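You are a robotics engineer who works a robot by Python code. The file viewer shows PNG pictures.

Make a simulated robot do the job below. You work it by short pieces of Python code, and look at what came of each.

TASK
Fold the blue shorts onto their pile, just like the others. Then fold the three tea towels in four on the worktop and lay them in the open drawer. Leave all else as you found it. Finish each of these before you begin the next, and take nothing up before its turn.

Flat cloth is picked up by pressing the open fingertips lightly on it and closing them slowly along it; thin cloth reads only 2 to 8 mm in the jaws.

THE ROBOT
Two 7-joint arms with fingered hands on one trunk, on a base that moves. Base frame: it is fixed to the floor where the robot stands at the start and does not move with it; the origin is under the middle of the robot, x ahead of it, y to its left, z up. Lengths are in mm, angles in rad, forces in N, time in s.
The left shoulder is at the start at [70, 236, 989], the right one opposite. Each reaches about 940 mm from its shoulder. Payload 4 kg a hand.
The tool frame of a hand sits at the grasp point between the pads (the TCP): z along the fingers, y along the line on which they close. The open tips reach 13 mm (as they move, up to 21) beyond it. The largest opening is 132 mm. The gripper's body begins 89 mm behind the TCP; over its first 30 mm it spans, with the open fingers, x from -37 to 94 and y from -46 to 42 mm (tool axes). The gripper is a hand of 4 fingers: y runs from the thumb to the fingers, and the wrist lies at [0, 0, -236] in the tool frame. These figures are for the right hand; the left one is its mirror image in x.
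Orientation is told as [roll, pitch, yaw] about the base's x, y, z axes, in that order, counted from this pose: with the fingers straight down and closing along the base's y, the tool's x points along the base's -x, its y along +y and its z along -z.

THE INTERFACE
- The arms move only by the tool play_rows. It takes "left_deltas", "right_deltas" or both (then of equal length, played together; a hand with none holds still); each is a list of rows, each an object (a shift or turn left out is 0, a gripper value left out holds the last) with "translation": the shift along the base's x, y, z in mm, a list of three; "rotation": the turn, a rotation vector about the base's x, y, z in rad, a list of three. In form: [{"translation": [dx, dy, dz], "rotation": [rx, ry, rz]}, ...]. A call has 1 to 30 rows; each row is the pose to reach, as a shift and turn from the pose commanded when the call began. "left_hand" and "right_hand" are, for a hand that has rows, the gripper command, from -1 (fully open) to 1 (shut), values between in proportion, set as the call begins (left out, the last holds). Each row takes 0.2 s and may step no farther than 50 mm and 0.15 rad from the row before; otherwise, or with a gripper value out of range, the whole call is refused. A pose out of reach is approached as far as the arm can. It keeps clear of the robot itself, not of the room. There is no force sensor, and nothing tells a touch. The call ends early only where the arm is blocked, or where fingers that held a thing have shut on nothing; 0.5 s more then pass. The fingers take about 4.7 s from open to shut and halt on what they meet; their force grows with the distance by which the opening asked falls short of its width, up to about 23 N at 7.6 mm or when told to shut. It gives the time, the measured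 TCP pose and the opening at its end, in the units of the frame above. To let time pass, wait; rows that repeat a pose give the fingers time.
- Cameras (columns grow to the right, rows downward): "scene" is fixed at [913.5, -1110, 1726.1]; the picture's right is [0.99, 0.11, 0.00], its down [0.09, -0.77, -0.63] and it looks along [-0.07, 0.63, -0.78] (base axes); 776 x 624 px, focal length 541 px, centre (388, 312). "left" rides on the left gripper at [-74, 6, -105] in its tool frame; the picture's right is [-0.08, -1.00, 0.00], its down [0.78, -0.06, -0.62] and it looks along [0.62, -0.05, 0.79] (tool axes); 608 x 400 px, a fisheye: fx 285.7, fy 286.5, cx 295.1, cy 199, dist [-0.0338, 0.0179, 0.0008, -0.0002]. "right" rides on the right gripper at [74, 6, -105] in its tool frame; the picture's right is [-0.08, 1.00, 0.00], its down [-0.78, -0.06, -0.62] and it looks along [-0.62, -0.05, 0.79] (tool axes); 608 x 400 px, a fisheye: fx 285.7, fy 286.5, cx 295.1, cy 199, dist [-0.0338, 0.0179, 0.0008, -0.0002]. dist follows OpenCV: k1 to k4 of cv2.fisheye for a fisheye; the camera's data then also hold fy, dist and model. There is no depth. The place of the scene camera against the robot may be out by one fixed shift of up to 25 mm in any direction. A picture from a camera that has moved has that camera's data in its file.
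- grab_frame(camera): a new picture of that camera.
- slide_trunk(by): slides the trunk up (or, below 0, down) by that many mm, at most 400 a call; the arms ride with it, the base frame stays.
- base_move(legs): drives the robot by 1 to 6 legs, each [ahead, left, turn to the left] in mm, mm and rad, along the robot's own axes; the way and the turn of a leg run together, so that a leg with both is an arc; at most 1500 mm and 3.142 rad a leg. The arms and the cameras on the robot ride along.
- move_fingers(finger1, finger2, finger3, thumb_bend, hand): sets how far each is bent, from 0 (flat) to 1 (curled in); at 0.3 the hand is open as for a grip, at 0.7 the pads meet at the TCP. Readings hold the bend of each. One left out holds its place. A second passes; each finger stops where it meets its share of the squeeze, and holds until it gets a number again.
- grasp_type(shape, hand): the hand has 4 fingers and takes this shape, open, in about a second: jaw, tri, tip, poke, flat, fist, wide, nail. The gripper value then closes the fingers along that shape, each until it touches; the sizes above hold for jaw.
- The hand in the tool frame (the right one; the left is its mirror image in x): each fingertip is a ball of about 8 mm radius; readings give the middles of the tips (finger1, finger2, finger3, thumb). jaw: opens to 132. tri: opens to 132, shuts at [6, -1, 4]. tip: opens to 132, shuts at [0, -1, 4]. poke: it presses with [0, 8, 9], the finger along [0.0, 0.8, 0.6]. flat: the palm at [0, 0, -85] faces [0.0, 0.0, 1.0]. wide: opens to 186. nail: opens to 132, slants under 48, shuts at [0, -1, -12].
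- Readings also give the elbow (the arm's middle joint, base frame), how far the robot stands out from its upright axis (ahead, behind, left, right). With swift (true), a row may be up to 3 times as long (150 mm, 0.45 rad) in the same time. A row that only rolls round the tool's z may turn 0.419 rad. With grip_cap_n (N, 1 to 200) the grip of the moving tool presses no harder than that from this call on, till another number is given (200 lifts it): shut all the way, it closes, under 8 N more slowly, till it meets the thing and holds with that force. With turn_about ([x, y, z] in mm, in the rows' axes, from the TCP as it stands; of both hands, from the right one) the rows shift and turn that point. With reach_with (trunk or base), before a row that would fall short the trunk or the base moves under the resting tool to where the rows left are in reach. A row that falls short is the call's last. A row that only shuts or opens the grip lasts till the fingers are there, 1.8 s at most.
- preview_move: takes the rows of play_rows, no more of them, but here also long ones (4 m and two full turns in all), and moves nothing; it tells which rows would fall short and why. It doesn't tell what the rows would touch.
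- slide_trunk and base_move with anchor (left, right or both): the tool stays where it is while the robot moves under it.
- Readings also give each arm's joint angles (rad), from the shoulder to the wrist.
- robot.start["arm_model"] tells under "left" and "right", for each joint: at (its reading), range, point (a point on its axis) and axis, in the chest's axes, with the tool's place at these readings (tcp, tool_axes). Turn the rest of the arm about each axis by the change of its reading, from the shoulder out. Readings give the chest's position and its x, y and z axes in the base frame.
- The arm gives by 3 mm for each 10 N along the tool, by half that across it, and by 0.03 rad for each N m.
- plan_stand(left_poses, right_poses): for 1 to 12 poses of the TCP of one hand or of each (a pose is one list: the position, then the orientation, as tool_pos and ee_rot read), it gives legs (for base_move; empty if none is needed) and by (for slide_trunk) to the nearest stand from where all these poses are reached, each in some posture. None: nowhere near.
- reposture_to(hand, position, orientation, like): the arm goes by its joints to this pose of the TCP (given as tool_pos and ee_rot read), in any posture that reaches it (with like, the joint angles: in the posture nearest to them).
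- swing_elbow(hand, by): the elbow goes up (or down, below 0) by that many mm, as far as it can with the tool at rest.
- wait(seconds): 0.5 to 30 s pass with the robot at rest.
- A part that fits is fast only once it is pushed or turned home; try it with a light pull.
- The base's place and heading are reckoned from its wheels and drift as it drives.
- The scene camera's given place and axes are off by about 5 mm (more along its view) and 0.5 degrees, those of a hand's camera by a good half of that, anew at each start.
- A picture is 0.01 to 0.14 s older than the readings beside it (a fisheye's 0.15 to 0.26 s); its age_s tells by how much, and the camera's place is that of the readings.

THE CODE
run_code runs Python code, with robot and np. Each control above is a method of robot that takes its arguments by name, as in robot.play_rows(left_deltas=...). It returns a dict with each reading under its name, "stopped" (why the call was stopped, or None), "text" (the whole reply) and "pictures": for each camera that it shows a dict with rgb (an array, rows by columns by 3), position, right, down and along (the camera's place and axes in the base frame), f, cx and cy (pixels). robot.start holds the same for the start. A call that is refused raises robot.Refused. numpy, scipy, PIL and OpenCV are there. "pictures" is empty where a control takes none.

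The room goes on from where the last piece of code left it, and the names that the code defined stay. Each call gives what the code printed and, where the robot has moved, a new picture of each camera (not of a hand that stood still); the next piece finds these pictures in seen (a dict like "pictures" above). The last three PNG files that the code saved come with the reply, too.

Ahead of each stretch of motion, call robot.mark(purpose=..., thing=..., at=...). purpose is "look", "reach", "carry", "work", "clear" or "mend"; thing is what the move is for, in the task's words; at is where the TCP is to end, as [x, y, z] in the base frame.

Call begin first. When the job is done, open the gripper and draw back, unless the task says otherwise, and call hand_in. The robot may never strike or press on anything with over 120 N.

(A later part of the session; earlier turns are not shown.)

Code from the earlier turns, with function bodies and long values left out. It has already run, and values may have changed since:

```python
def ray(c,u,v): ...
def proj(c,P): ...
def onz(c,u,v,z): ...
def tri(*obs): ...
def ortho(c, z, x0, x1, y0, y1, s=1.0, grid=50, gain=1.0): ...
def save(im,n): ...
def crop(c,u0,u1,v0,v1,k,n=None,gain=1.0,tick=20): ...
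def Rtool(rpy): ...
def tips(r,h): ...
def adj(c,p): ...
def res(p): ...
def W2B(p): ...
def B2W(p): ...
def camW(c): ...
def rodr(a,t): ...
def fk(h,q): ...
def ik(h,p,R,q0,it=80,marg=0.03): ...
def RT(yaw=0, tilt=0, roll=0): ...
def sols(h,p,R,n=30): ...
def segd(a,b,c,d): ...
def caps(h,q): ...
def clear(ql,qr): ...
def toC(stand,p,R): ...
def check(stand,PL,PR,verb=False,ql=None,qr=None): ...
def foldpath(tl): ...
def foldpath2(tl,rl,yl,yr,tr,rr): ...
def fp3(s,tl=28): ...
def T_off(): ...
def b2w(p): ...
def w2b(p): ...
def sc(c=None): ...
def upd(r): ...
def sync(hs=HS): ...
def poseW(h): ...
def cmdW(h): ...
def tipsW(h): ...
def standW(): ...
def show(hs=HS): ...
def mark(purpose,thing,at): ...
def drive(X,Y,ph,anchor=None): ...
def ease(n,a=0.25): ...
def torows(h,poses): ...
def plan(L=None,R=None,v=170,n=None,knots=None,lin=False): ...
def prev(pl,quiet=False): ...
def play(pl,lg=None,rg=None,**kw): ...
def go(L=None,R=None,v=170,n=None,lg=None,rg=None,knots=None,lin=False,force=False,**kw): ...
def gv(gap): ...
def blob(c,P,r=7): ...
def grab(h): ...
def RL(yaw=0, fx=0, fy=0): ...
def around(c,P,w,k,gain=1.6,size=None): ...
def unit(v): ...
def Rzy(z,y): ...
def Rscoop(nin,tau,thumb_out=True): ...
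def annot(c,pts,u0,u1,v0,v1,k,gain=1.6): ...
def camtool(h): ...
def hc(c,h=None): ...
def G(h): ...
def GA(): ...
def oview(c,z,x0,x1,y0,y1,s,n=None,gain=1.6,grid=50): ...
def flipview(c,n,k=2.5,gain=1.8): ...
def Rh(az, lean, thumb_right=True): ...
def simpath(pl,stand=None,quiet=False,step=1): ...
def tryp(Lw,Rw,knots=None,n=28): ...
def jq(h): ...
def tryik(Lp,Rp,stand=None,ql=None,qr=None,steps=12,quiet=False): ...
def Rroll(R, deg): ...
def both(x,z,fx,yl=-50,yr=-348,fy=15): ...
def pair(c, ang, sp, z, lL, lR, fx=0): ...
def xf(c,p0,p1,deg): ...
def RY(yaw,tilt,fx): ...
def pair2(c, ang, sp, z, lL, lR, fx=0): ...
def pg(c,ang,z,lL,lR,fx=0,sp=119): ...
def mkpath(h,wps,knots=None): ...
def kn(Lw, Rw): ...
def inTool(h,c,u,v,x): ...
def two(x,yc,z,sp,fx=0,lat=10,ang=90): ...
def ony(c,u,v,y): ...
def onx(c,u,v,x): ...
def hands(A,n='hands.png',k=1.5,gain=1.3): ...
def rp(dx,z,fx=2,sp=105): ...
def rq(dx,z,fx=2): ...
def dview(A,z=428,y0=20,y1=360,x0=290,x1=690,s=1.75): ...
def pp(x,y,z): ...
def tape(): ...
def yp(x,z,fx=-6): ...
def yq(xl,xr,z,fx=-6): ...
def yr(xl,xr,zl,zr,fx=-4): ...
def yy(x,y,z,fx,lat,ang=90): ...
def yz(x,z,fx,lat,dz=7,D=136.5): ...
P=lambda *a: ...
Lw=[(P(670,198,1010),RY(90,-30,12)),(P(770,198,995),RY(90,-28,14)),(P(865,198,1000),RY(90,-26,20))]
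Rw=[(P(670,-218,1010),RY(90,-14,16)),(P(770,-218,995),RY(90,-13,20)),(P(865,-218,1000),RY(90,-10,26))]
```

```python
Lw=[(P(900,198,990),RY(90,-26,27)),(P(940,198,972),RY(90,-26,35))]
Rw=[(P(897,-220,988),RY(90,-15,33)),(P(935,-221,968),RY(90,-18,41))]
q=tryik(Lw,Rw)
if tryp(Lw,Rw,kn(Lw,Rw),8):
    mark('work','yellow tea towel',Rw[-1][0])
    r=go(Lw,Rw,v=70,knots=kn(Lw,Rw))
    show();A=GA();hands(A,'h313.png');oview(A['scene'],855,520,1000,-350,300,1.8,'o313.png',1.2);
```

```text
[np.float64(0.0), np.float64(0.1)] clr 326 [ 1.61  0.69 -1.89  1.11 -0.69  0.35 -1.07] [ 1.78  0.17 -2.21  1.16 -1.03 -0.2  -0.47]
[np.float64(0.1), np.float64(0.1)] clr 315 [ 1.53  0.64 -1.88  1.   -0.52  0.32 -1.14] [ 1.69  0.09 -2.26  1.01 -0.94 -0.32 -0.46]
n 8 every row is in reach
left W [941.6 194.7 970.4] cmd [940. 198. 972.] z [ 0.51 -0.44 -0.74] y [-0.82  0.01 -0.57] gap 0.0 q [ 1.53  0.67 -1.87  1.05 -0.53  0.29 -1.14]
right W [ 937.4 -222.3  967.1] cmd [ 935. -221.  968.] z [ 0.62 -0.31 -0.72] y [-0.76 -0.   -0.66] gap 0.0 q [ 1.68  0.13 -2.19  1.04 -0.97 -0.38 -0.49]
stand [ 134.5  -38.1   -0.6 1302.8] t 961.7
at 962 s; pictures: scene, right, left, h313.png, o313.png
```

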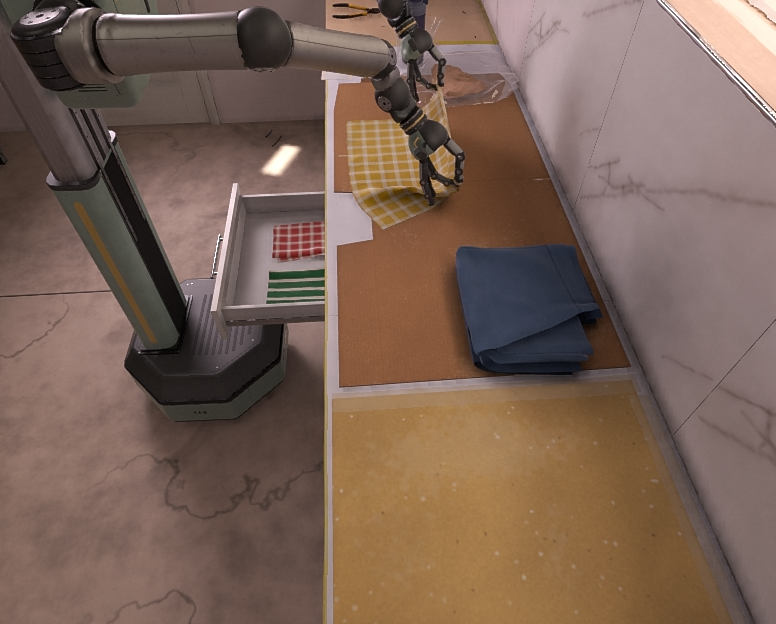

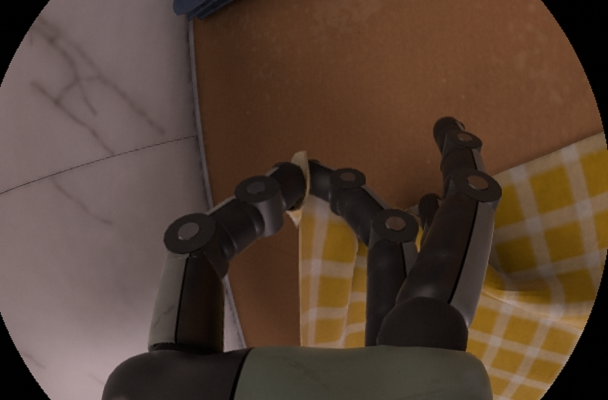

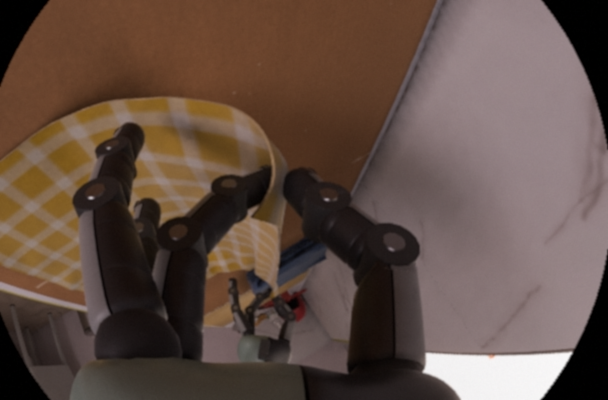

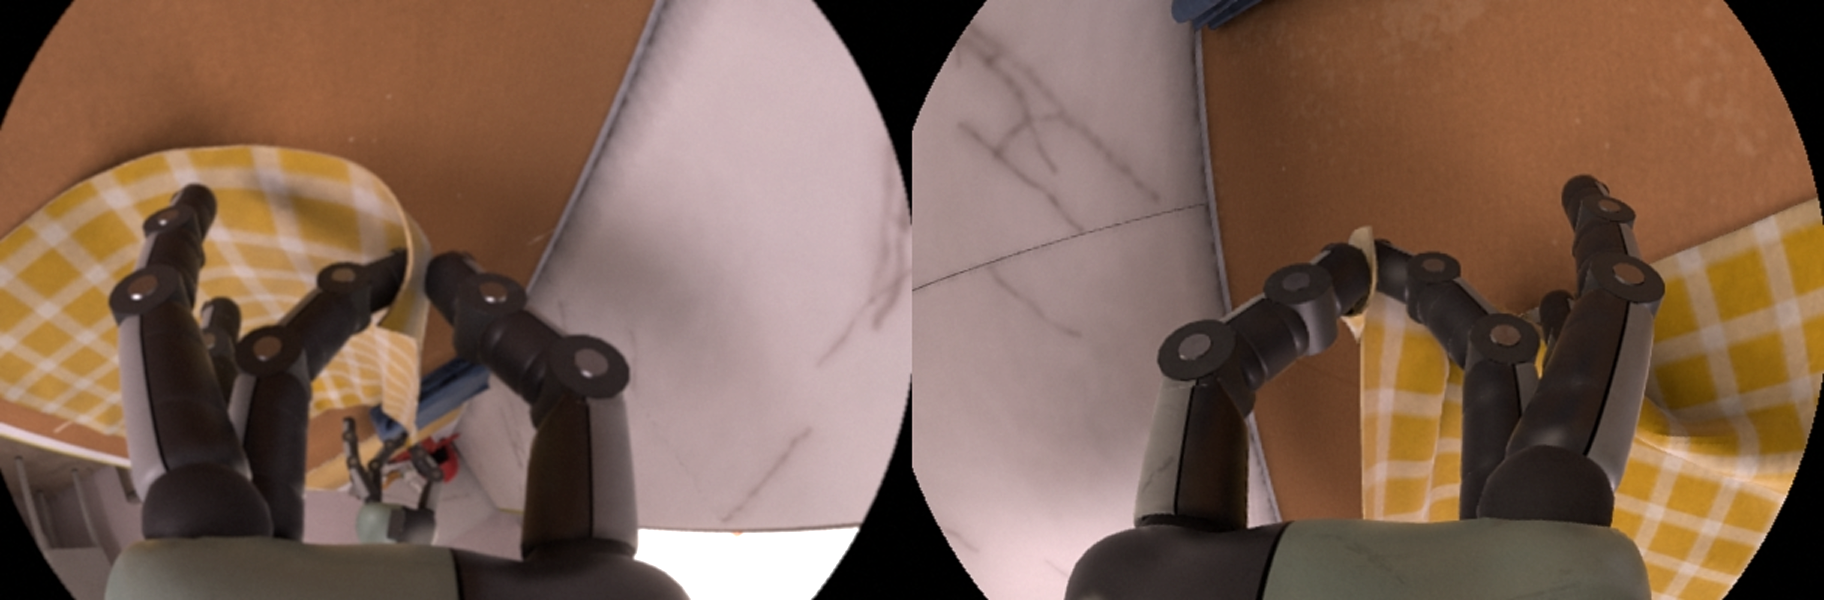

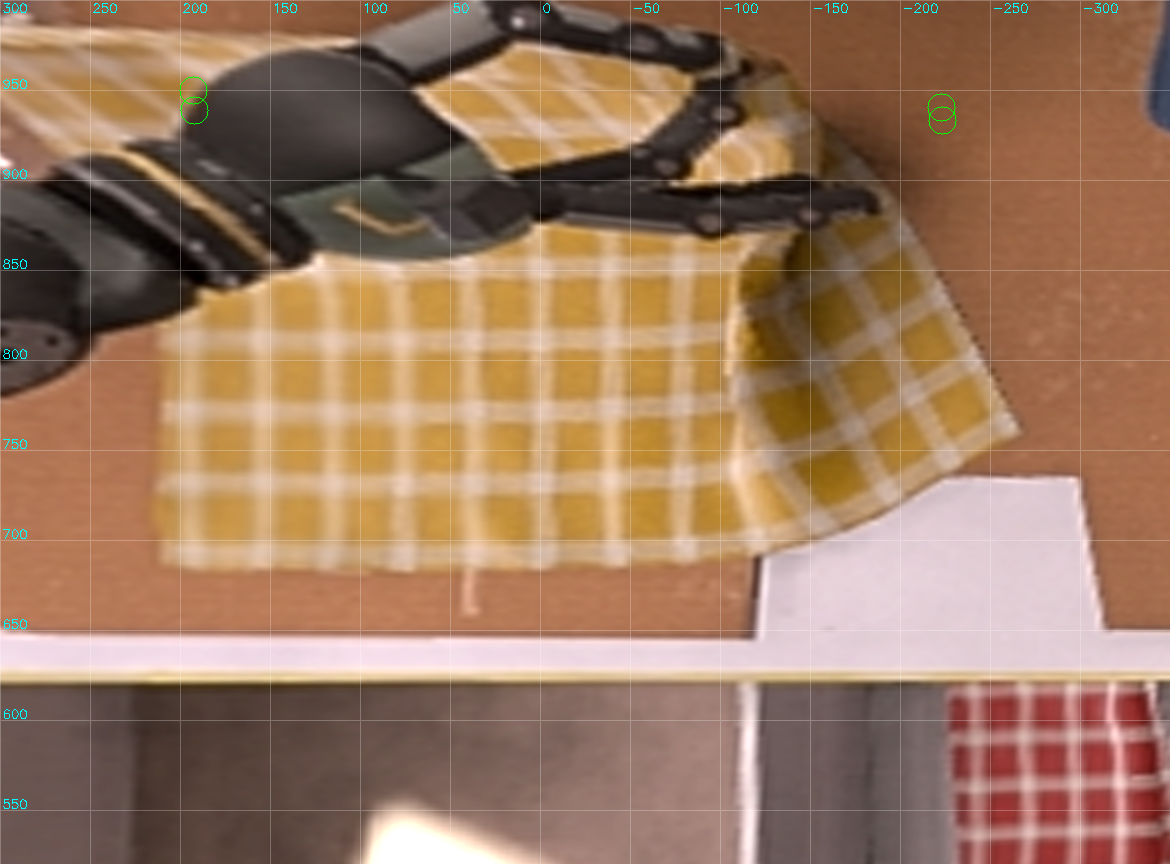

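```python
oview(A['scene'],857,660,1000,-300,240,2.6,'o314.png',1.3,grid=1000);
crop(A['scene'],335,475,70,240,6,'c314s.png',1.2,tick=10);
for u,v in((347,122),(346,121),(383,227),(356,196)): print(onz(A['scene'],u,v,857).round(0))
```

```text
[687. 200. 857.]
[684. 206. 857.]
[ 762. -261.  857.]
[ 702. -140.  857.]
at 962 s; pictures: o314.png, c314s.png
```

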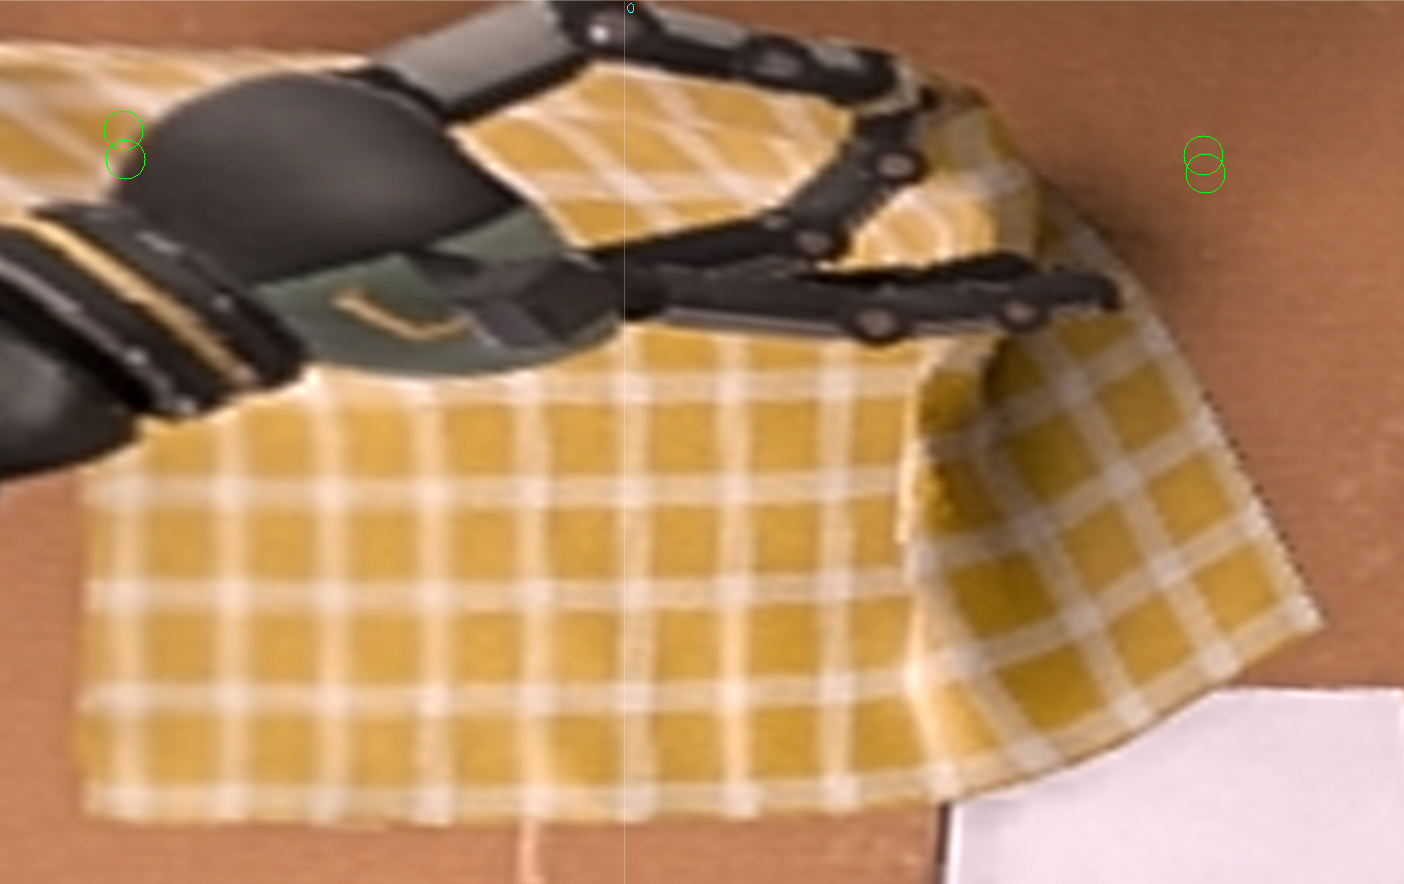

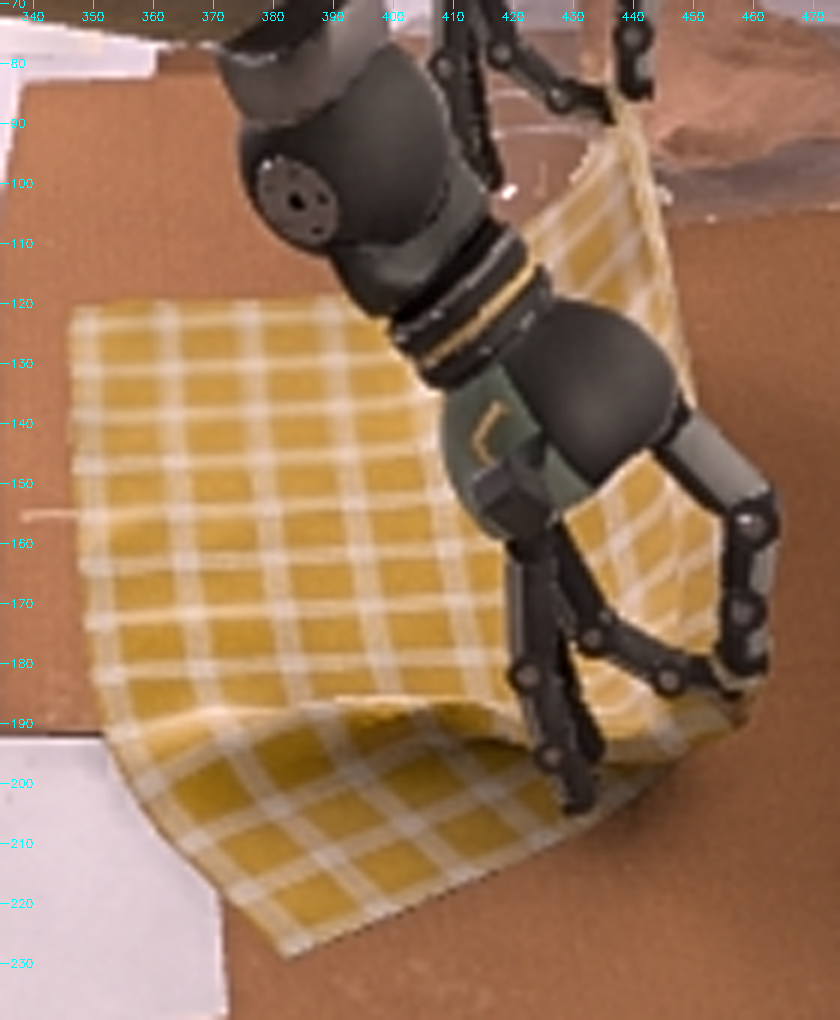

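```python
Rw=[(P(945,-251,962),RY(90,-20,42))]
if tryp(None,Rw,None,5):
    mark('work','yellow tea towel',Rw[-1][0])
    r=go(None,Rw,v=45)
    show();A=GA();hands(A,'h315.png');oview(A['scene'],857,660,1000,-300,240,2.4,'o315.png',1.3);
```

```text
n 5 every row is in reach
left W [942.5 194.8 971.2] cmd [940. 198. 972.] z [ 0.52 -0.44 -0.74] y [-0.82 -0.   -0.57] gap 0.0 q [ 1.53  0.67 -1.86  1.05 -0.53  0.29 -1.14]
right W [ 947.3 -251.9  960.8] cmd [ 945. -251.  962.] z [ 0.63 -0.33 -0.7 ] y [-0.75 -0.   -0.67] gap 0.0 q [ 1.64  0.16 -2.16  1.   -0.95 -0.42 -0.55]
stand [ 134.5  -38.1   -0.6 1302.4] t 963.5
at 965 s; pictures: scene, right, h315.png, o315.png
```

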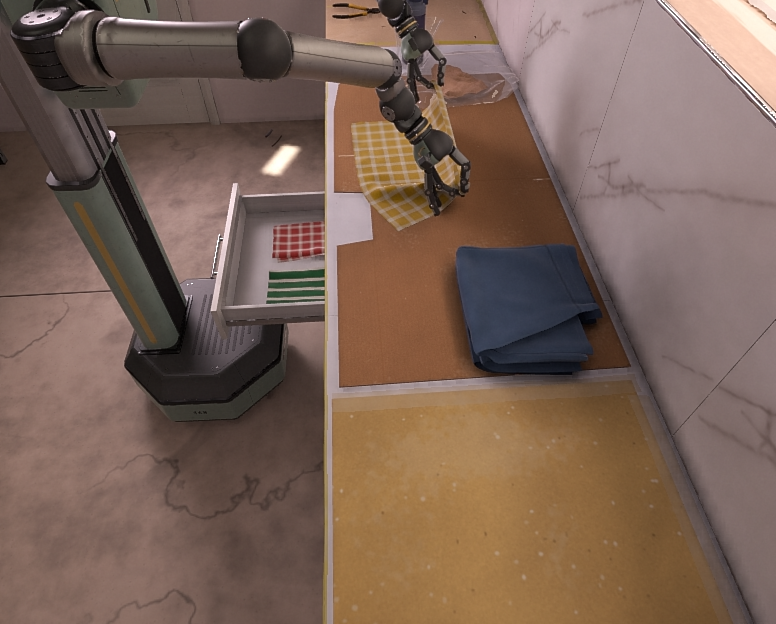

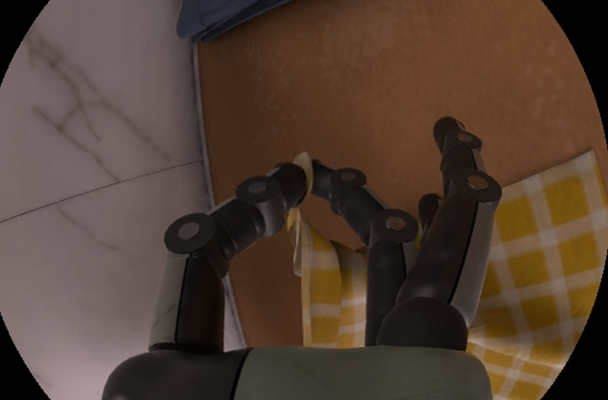

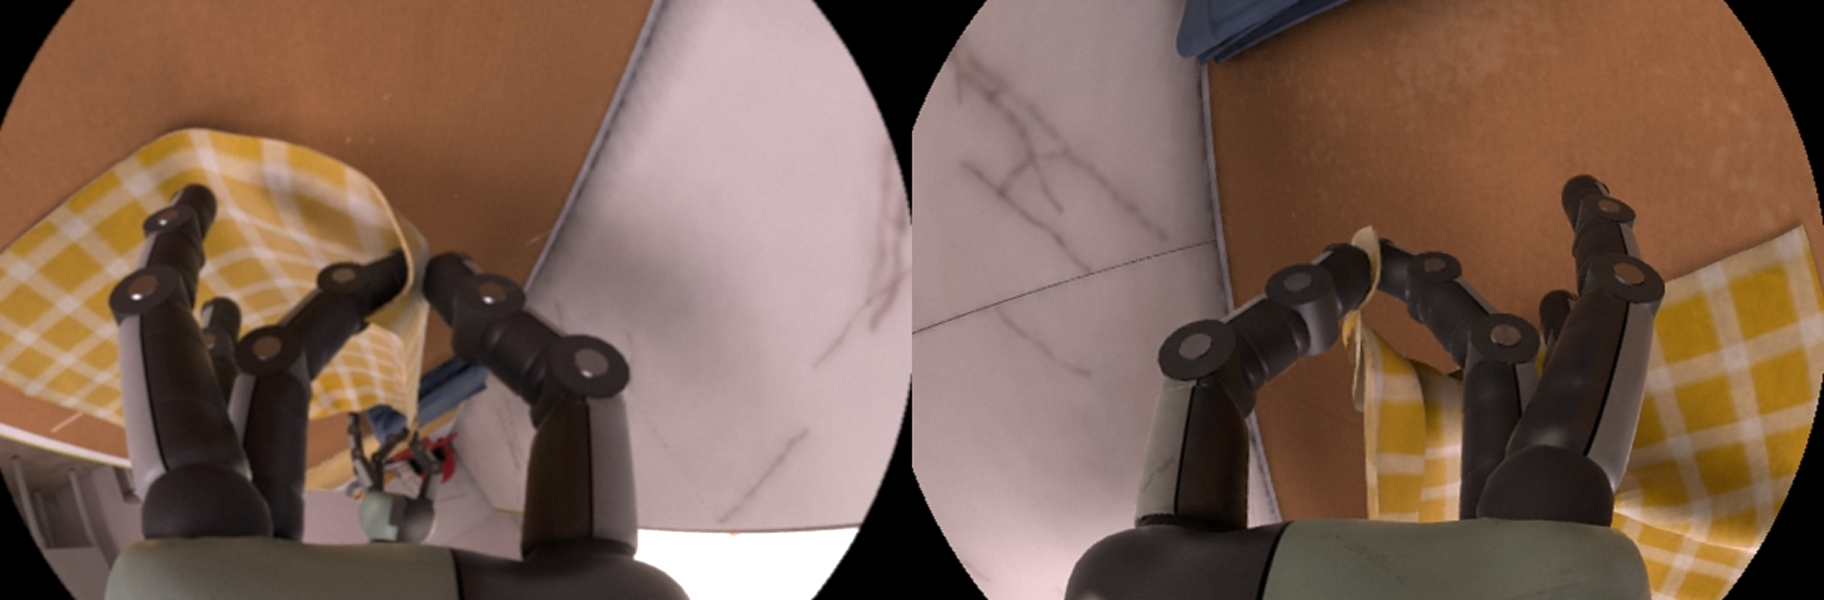

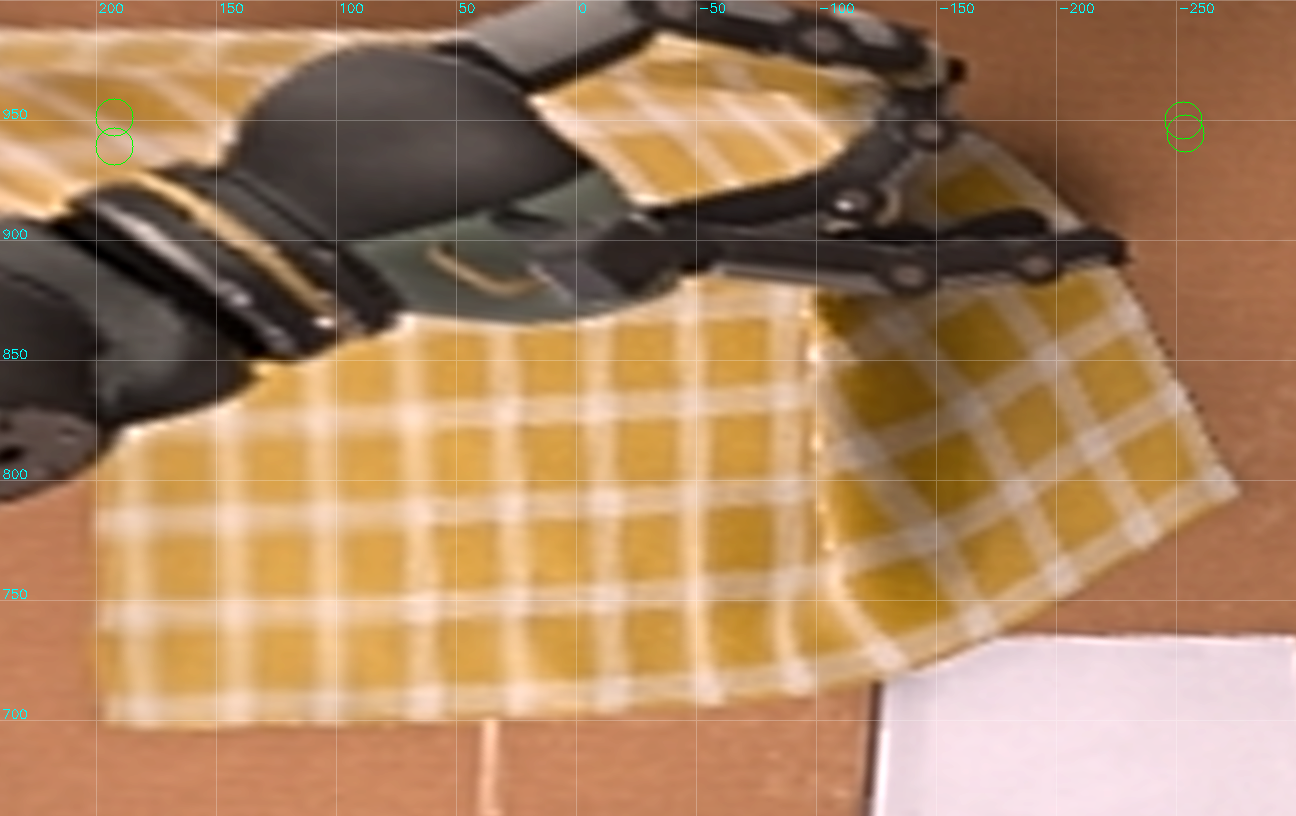

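```python
crop(A['right'],255,395,135,330,6,'c316r.png',2.4);crop(A['left'],215,315,220,330,9,'c316l.png',1.5);crop(A['scene'],415,480,160,230,13,'c316s.png',1.5,tick=10);
```

```text
at 965 s; pictures: c316r.png, c316l.png, c316s.png
```

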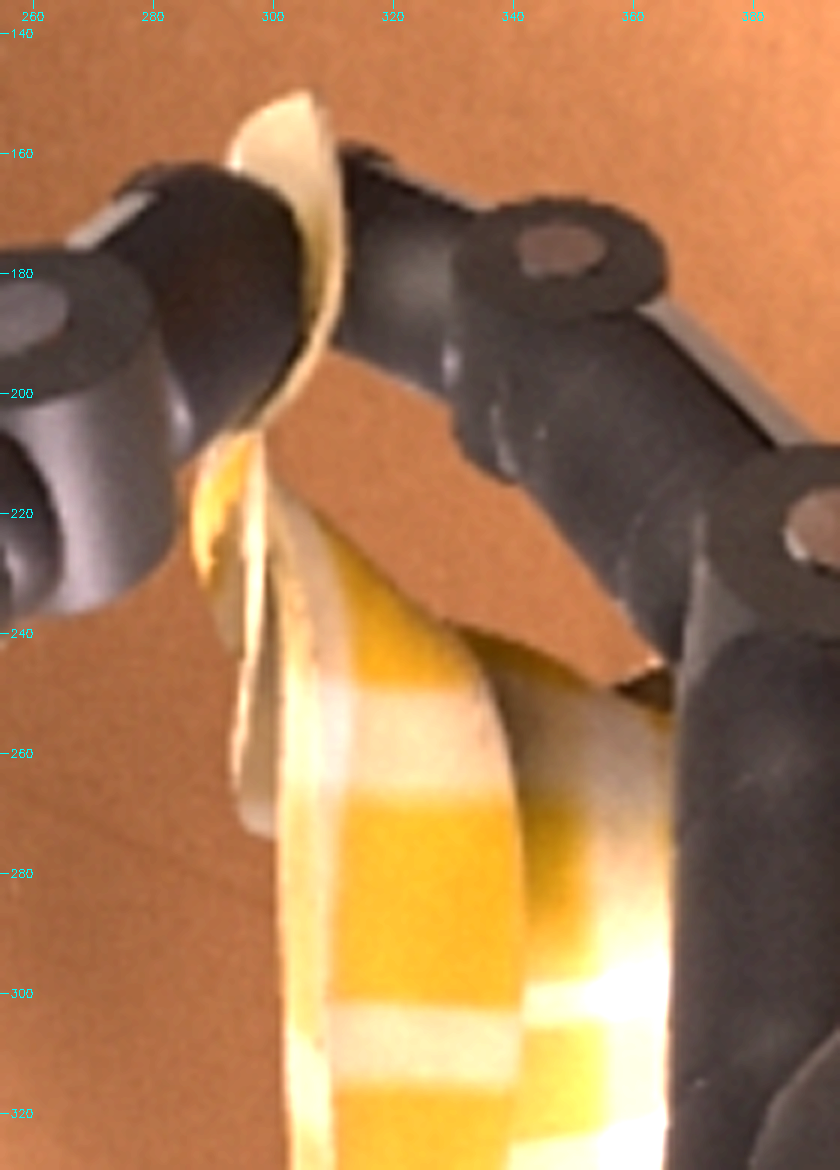

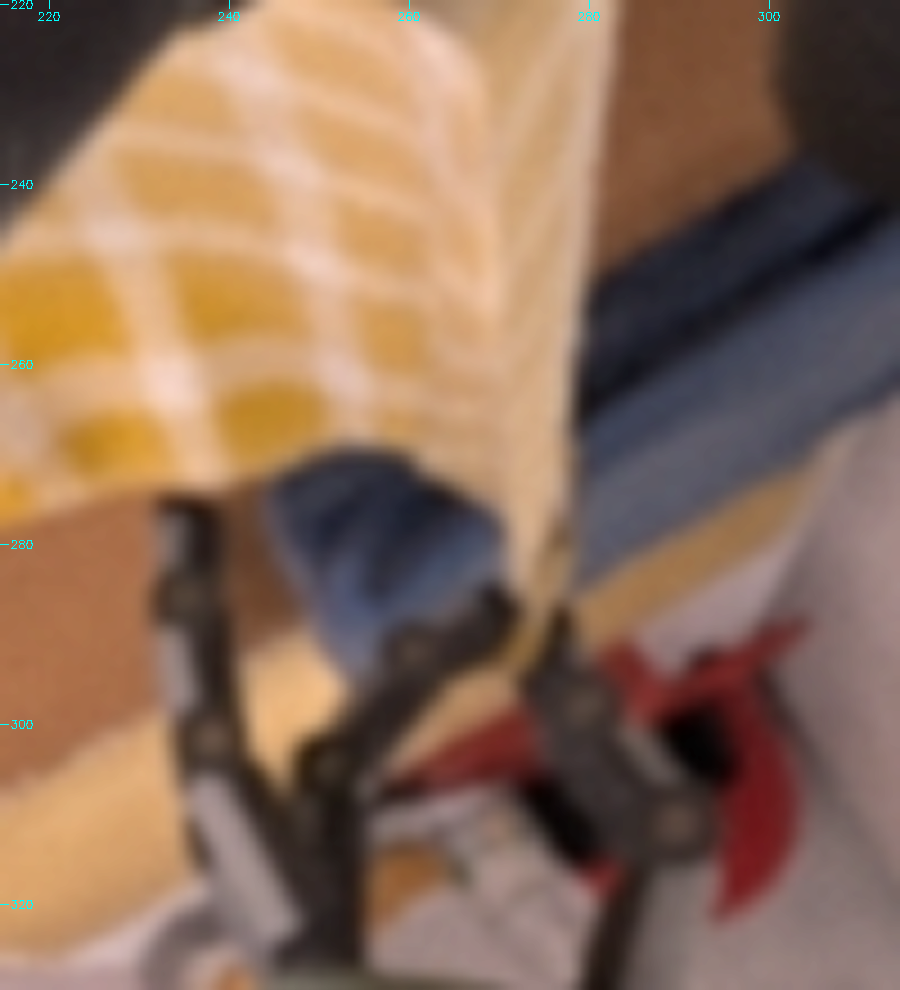

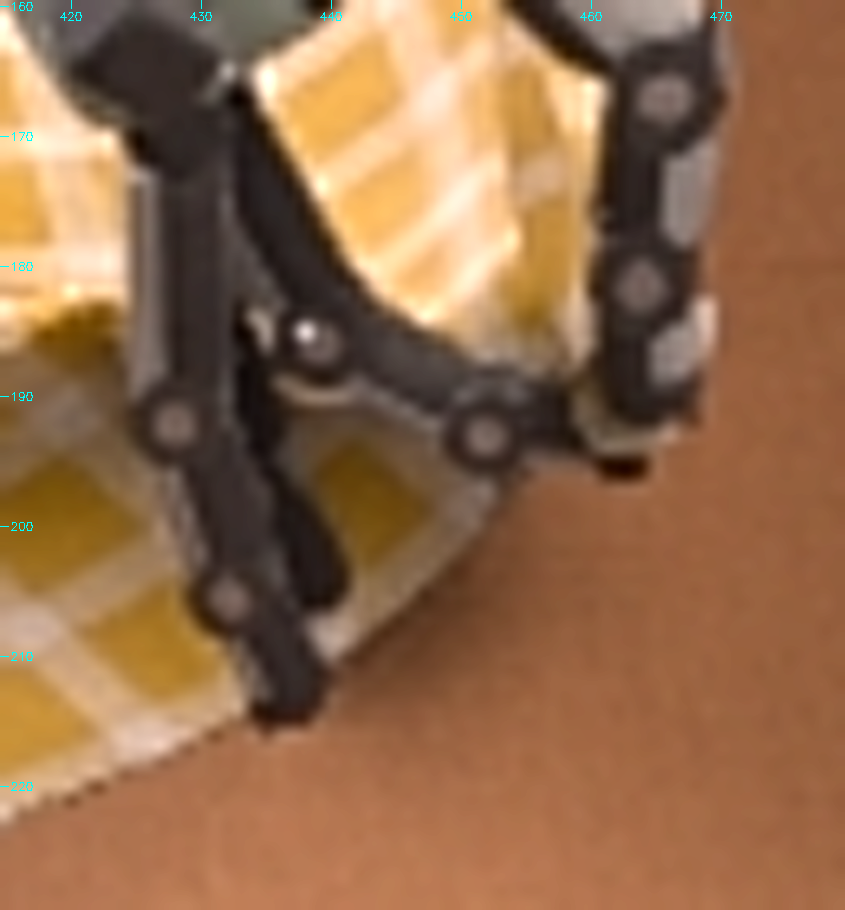

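```python
Lw=[(P(870,196,1005),RY(90,-26,24)),(P(750,194,995),RY(90,-26,18)),(P(650,192,940),RY(90,-28,20)),(P(598,190,882),RY(90,-30,28))]
Rw=[(P(870,-248,1005),RY(90,-10,28)),(P(750,-247,995),RY(90,0,20)),(P(650,-247,940),RY(90,10,20)),(P(598,-247,880),RY(90,16,26))]
if tryp(Lw,Rw,kn(Lw,Rw),20):
    mark('mend','yellow tea towel',Rw[-1][0])
    r=go(Lw,Rw,v=120,knots=kn(Lw,Rw))
    show();A=GA();hands(A,'h317.png');oview(A['scene'],857,540,960,-320,260,2.2,'o317.png',1.3);
```

```text
n 20 every row is in reach
left W [599.6 187.3 882.1] cmd [598. 190. 882.] z [ 0.41 -0.5  -0.76] y [-0.88 -0.   -0.47] gap 0.0 q [ 1.37  1.36 -2.03  2.14 -0.32 -0.16 -1.2 ]
right W [ 599.2 -248.2  879.3] cmd [ 598. -247.  880.] z [ 0.42  0.28 -0.86] y [-0.9   0.   -0.44] gap 0.0 q [ 1.51  1.12 -2.1   2.22 -0.54 -0.52 -0.87]
stand [ 134.5  -38.1   -0.6 1302.8] t 970.5
at 971 s; pictures: scene, right, left, h317.png, o317.png
```

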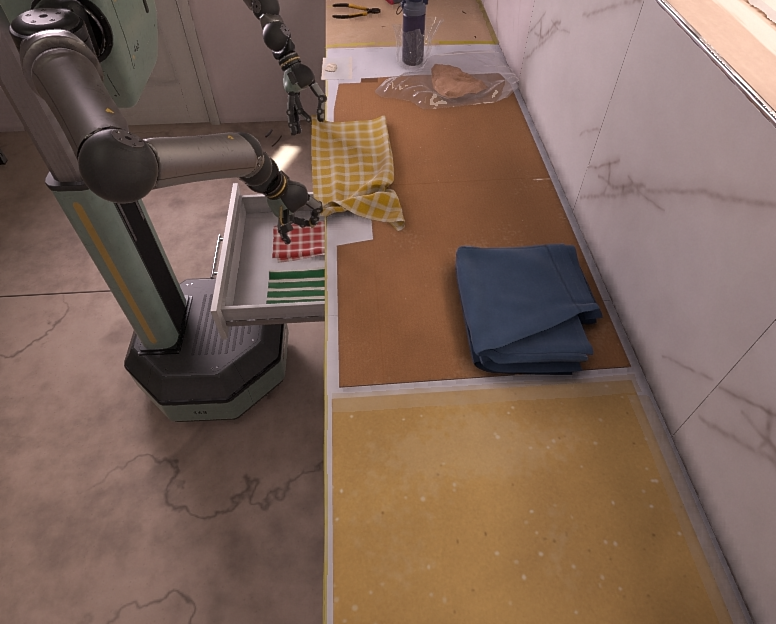

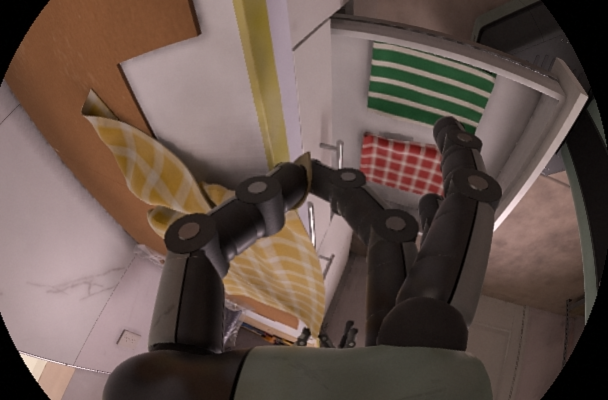

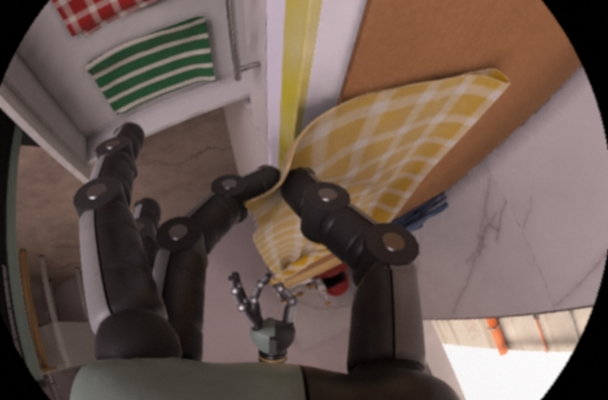

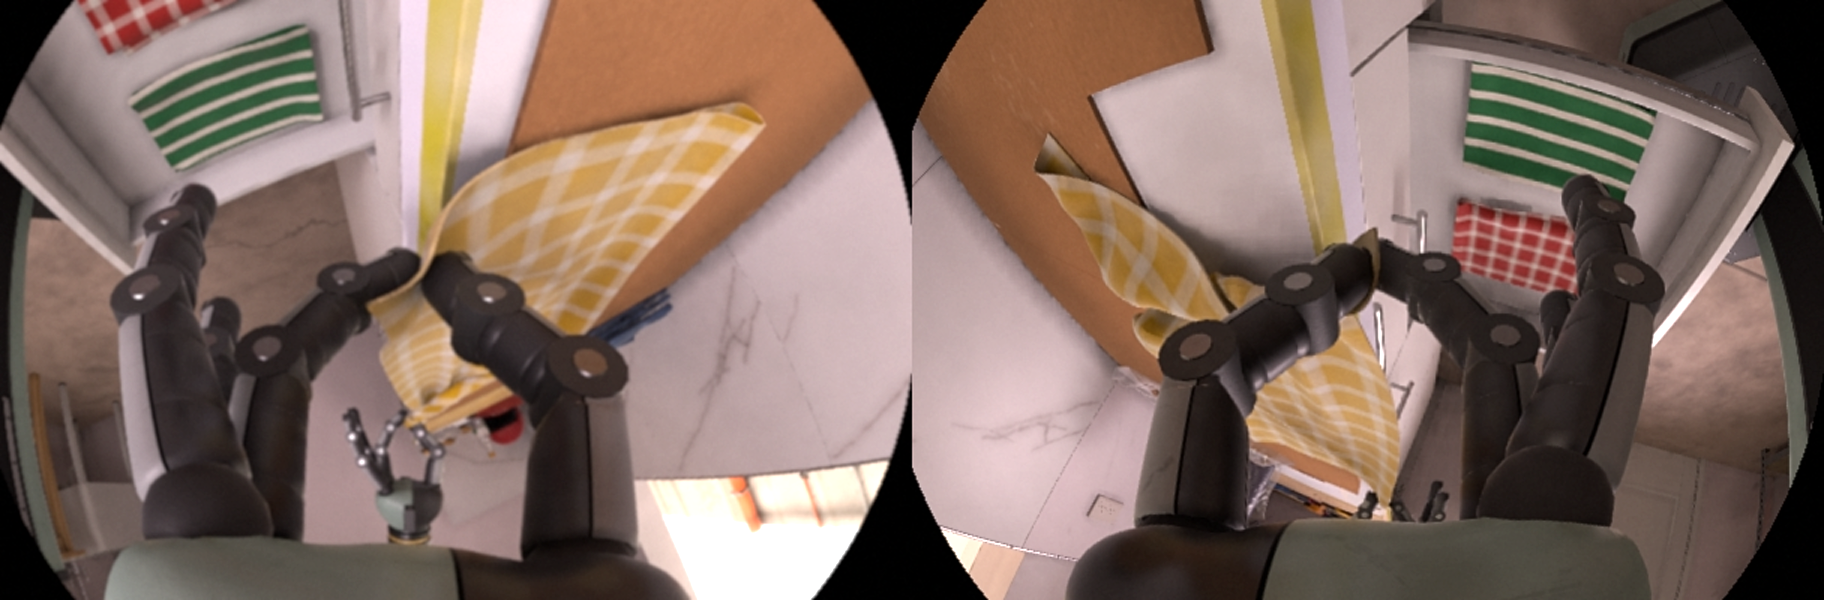

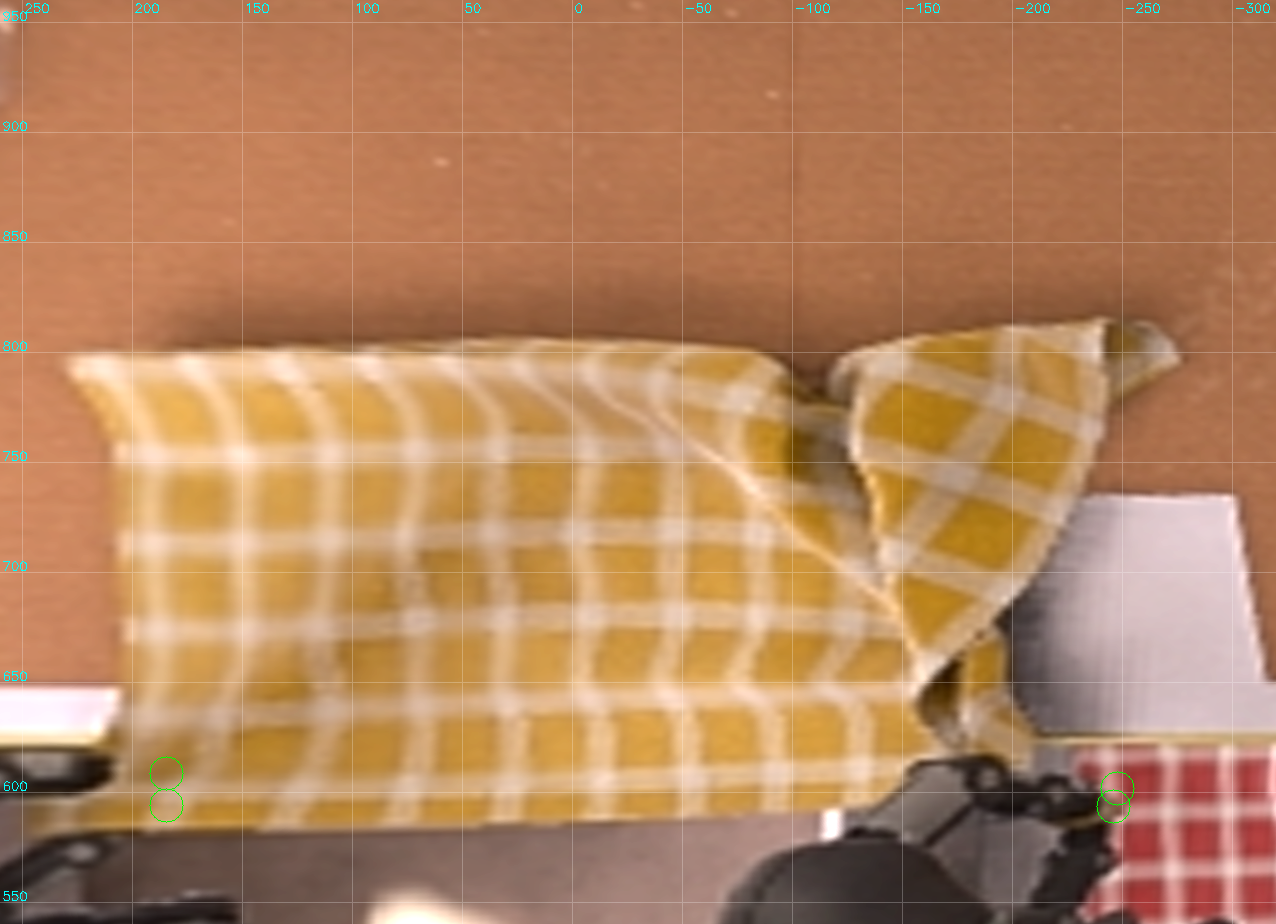

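```python
RRc2=RT(130,0,-50)
mark('mend','yellow tea towel',P(570,-300,890))
r=go(R=[(P(596,-246,876),cmdW('right')[1])],n=5,rg=gv(44))
Rw=[(P(582,-278,884),RT(108,10,-36)),(P(568,-303,890),RRc2)]
if tryp(None,Rw,None,8):
    r=go(None,Rw,v=110)
r=upd(robot.wait(seconds=0.7))
show();A=GA();hands(A,'h318.png');oview(A['scene'],857,540,960,-320,260,2.2,'o318.png',1.3);
```

```text
n 8 every row is in reach
left W [599.6 187.  882.3] cmd [598. 190. 882.] z [ 0.41 -0.5  -0.76] y [-0.88 -0.   -0.47] gap 0.0 q [ 1.37  1.35 -2.03  2.14 -0.32 -0.16 -1.2 ]
right W [ 569.6 -304.7  889.3] cmd [ 568. -303.  890.] z [ 0.59  0.5  -0.64] y [-0.49 -0.41 -0.77] gap 44.6 q [ 1.34  1.5  -2.22  2.21  0.06 -0.16 -2.07]
stand [ 134.5  -38.1   -0.6 1302.8] t 976.2
at 976 s; pictures: scene, right, h318.png, o318.png
```

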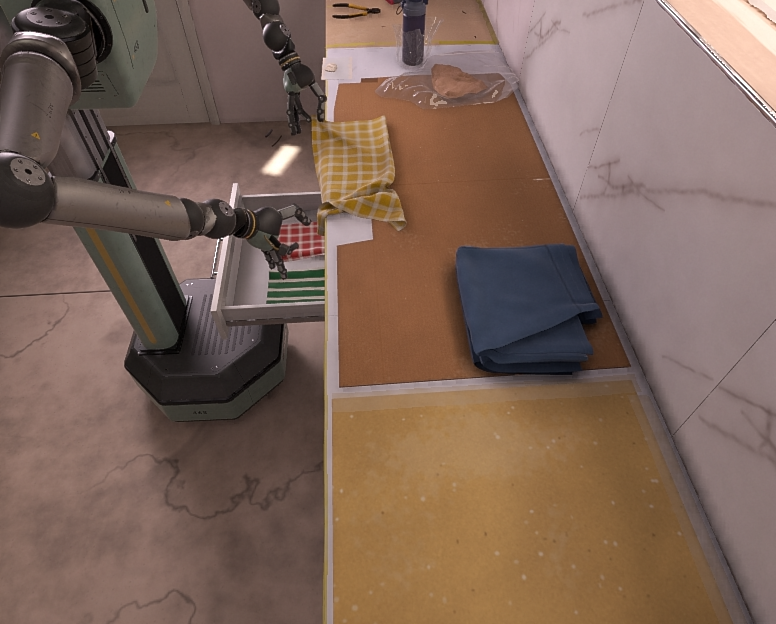

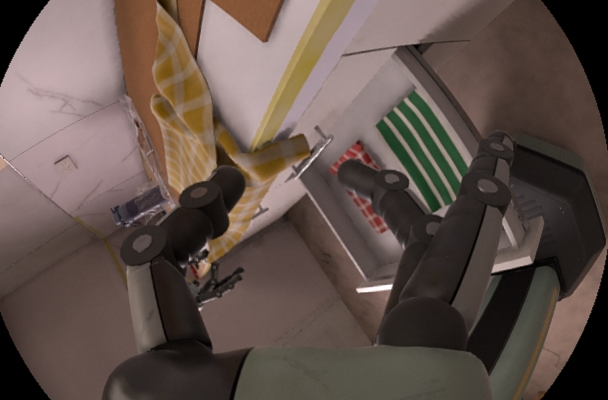

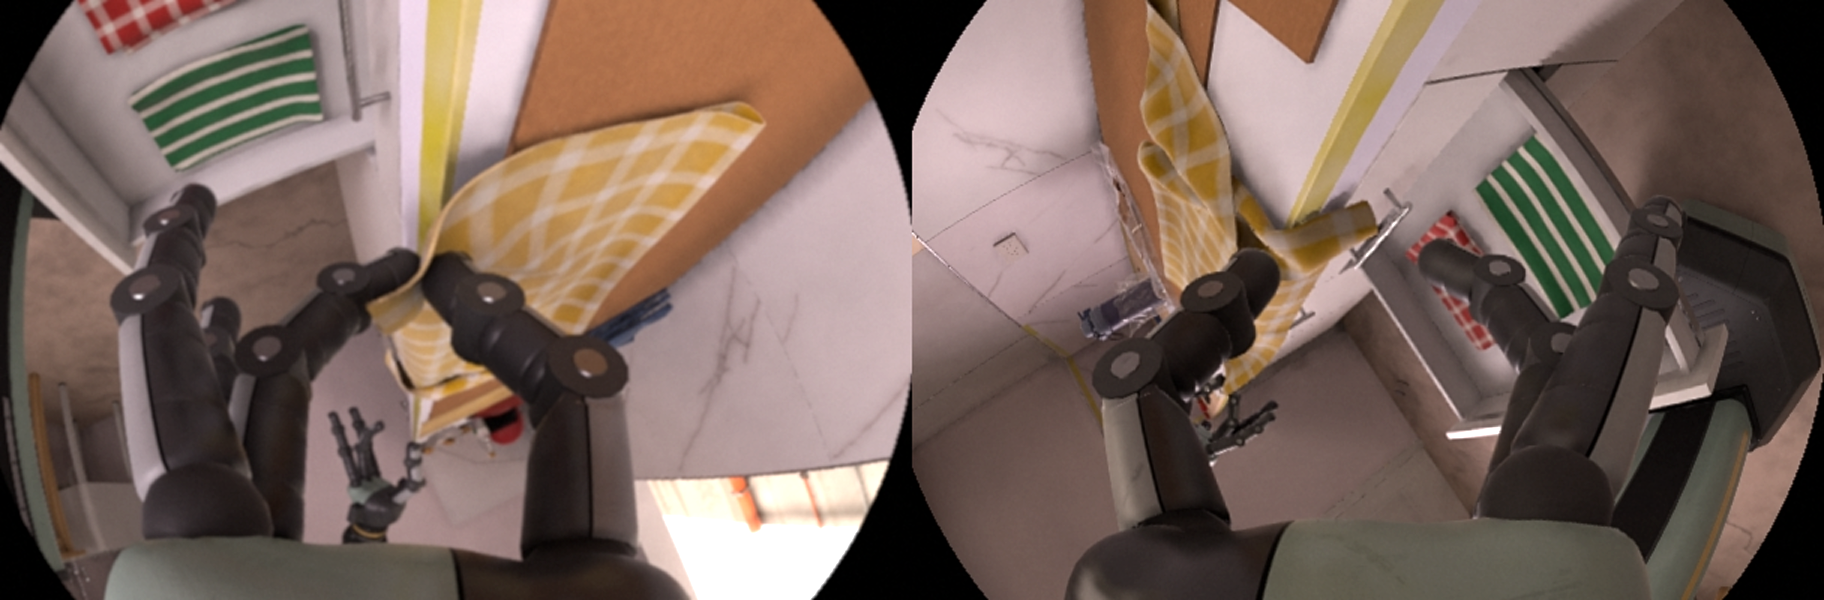

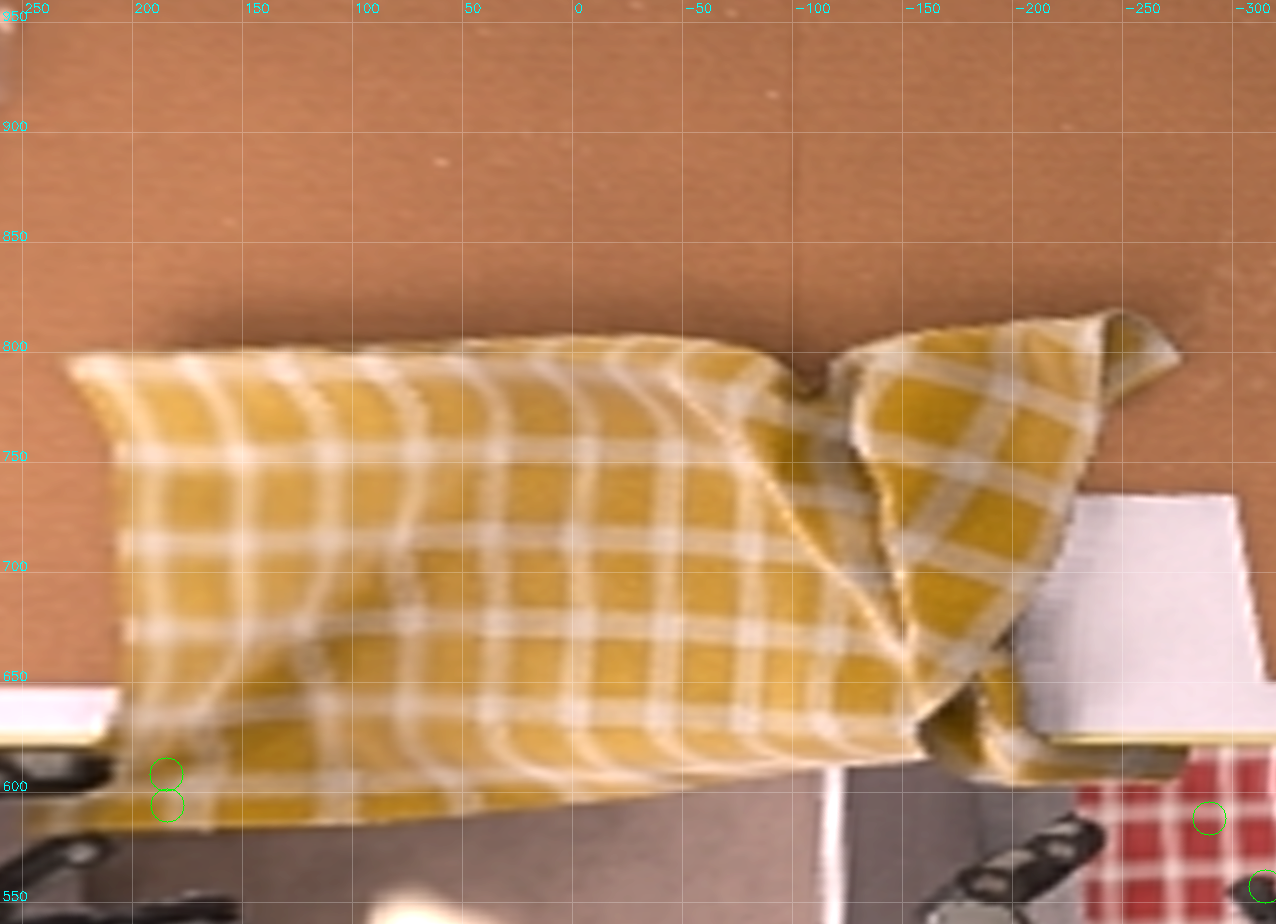

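```python
crop(A['right'],180,340,90,250,6,'c319r.png',2.0);crop(A['scene'],305,375,180,245,14,'c319s.png',1.4,tick=10);crop(A['left'],230,340,210,310,8,'c319l.png',1.5);
print(tri((A['right'],304,134),(A['scene'],323,233)),tri((A['right'],310,152),(A['scene'],319,231)))
```

```text
(array([ 615.6, -225.9,  810.9]), [3.3, 3.3]) (array([ 604.2, -203.7,  799.5]), [2.4, 2.4])
at 976 s; pictures: c319r.png, c319s.png, c319l.png
```

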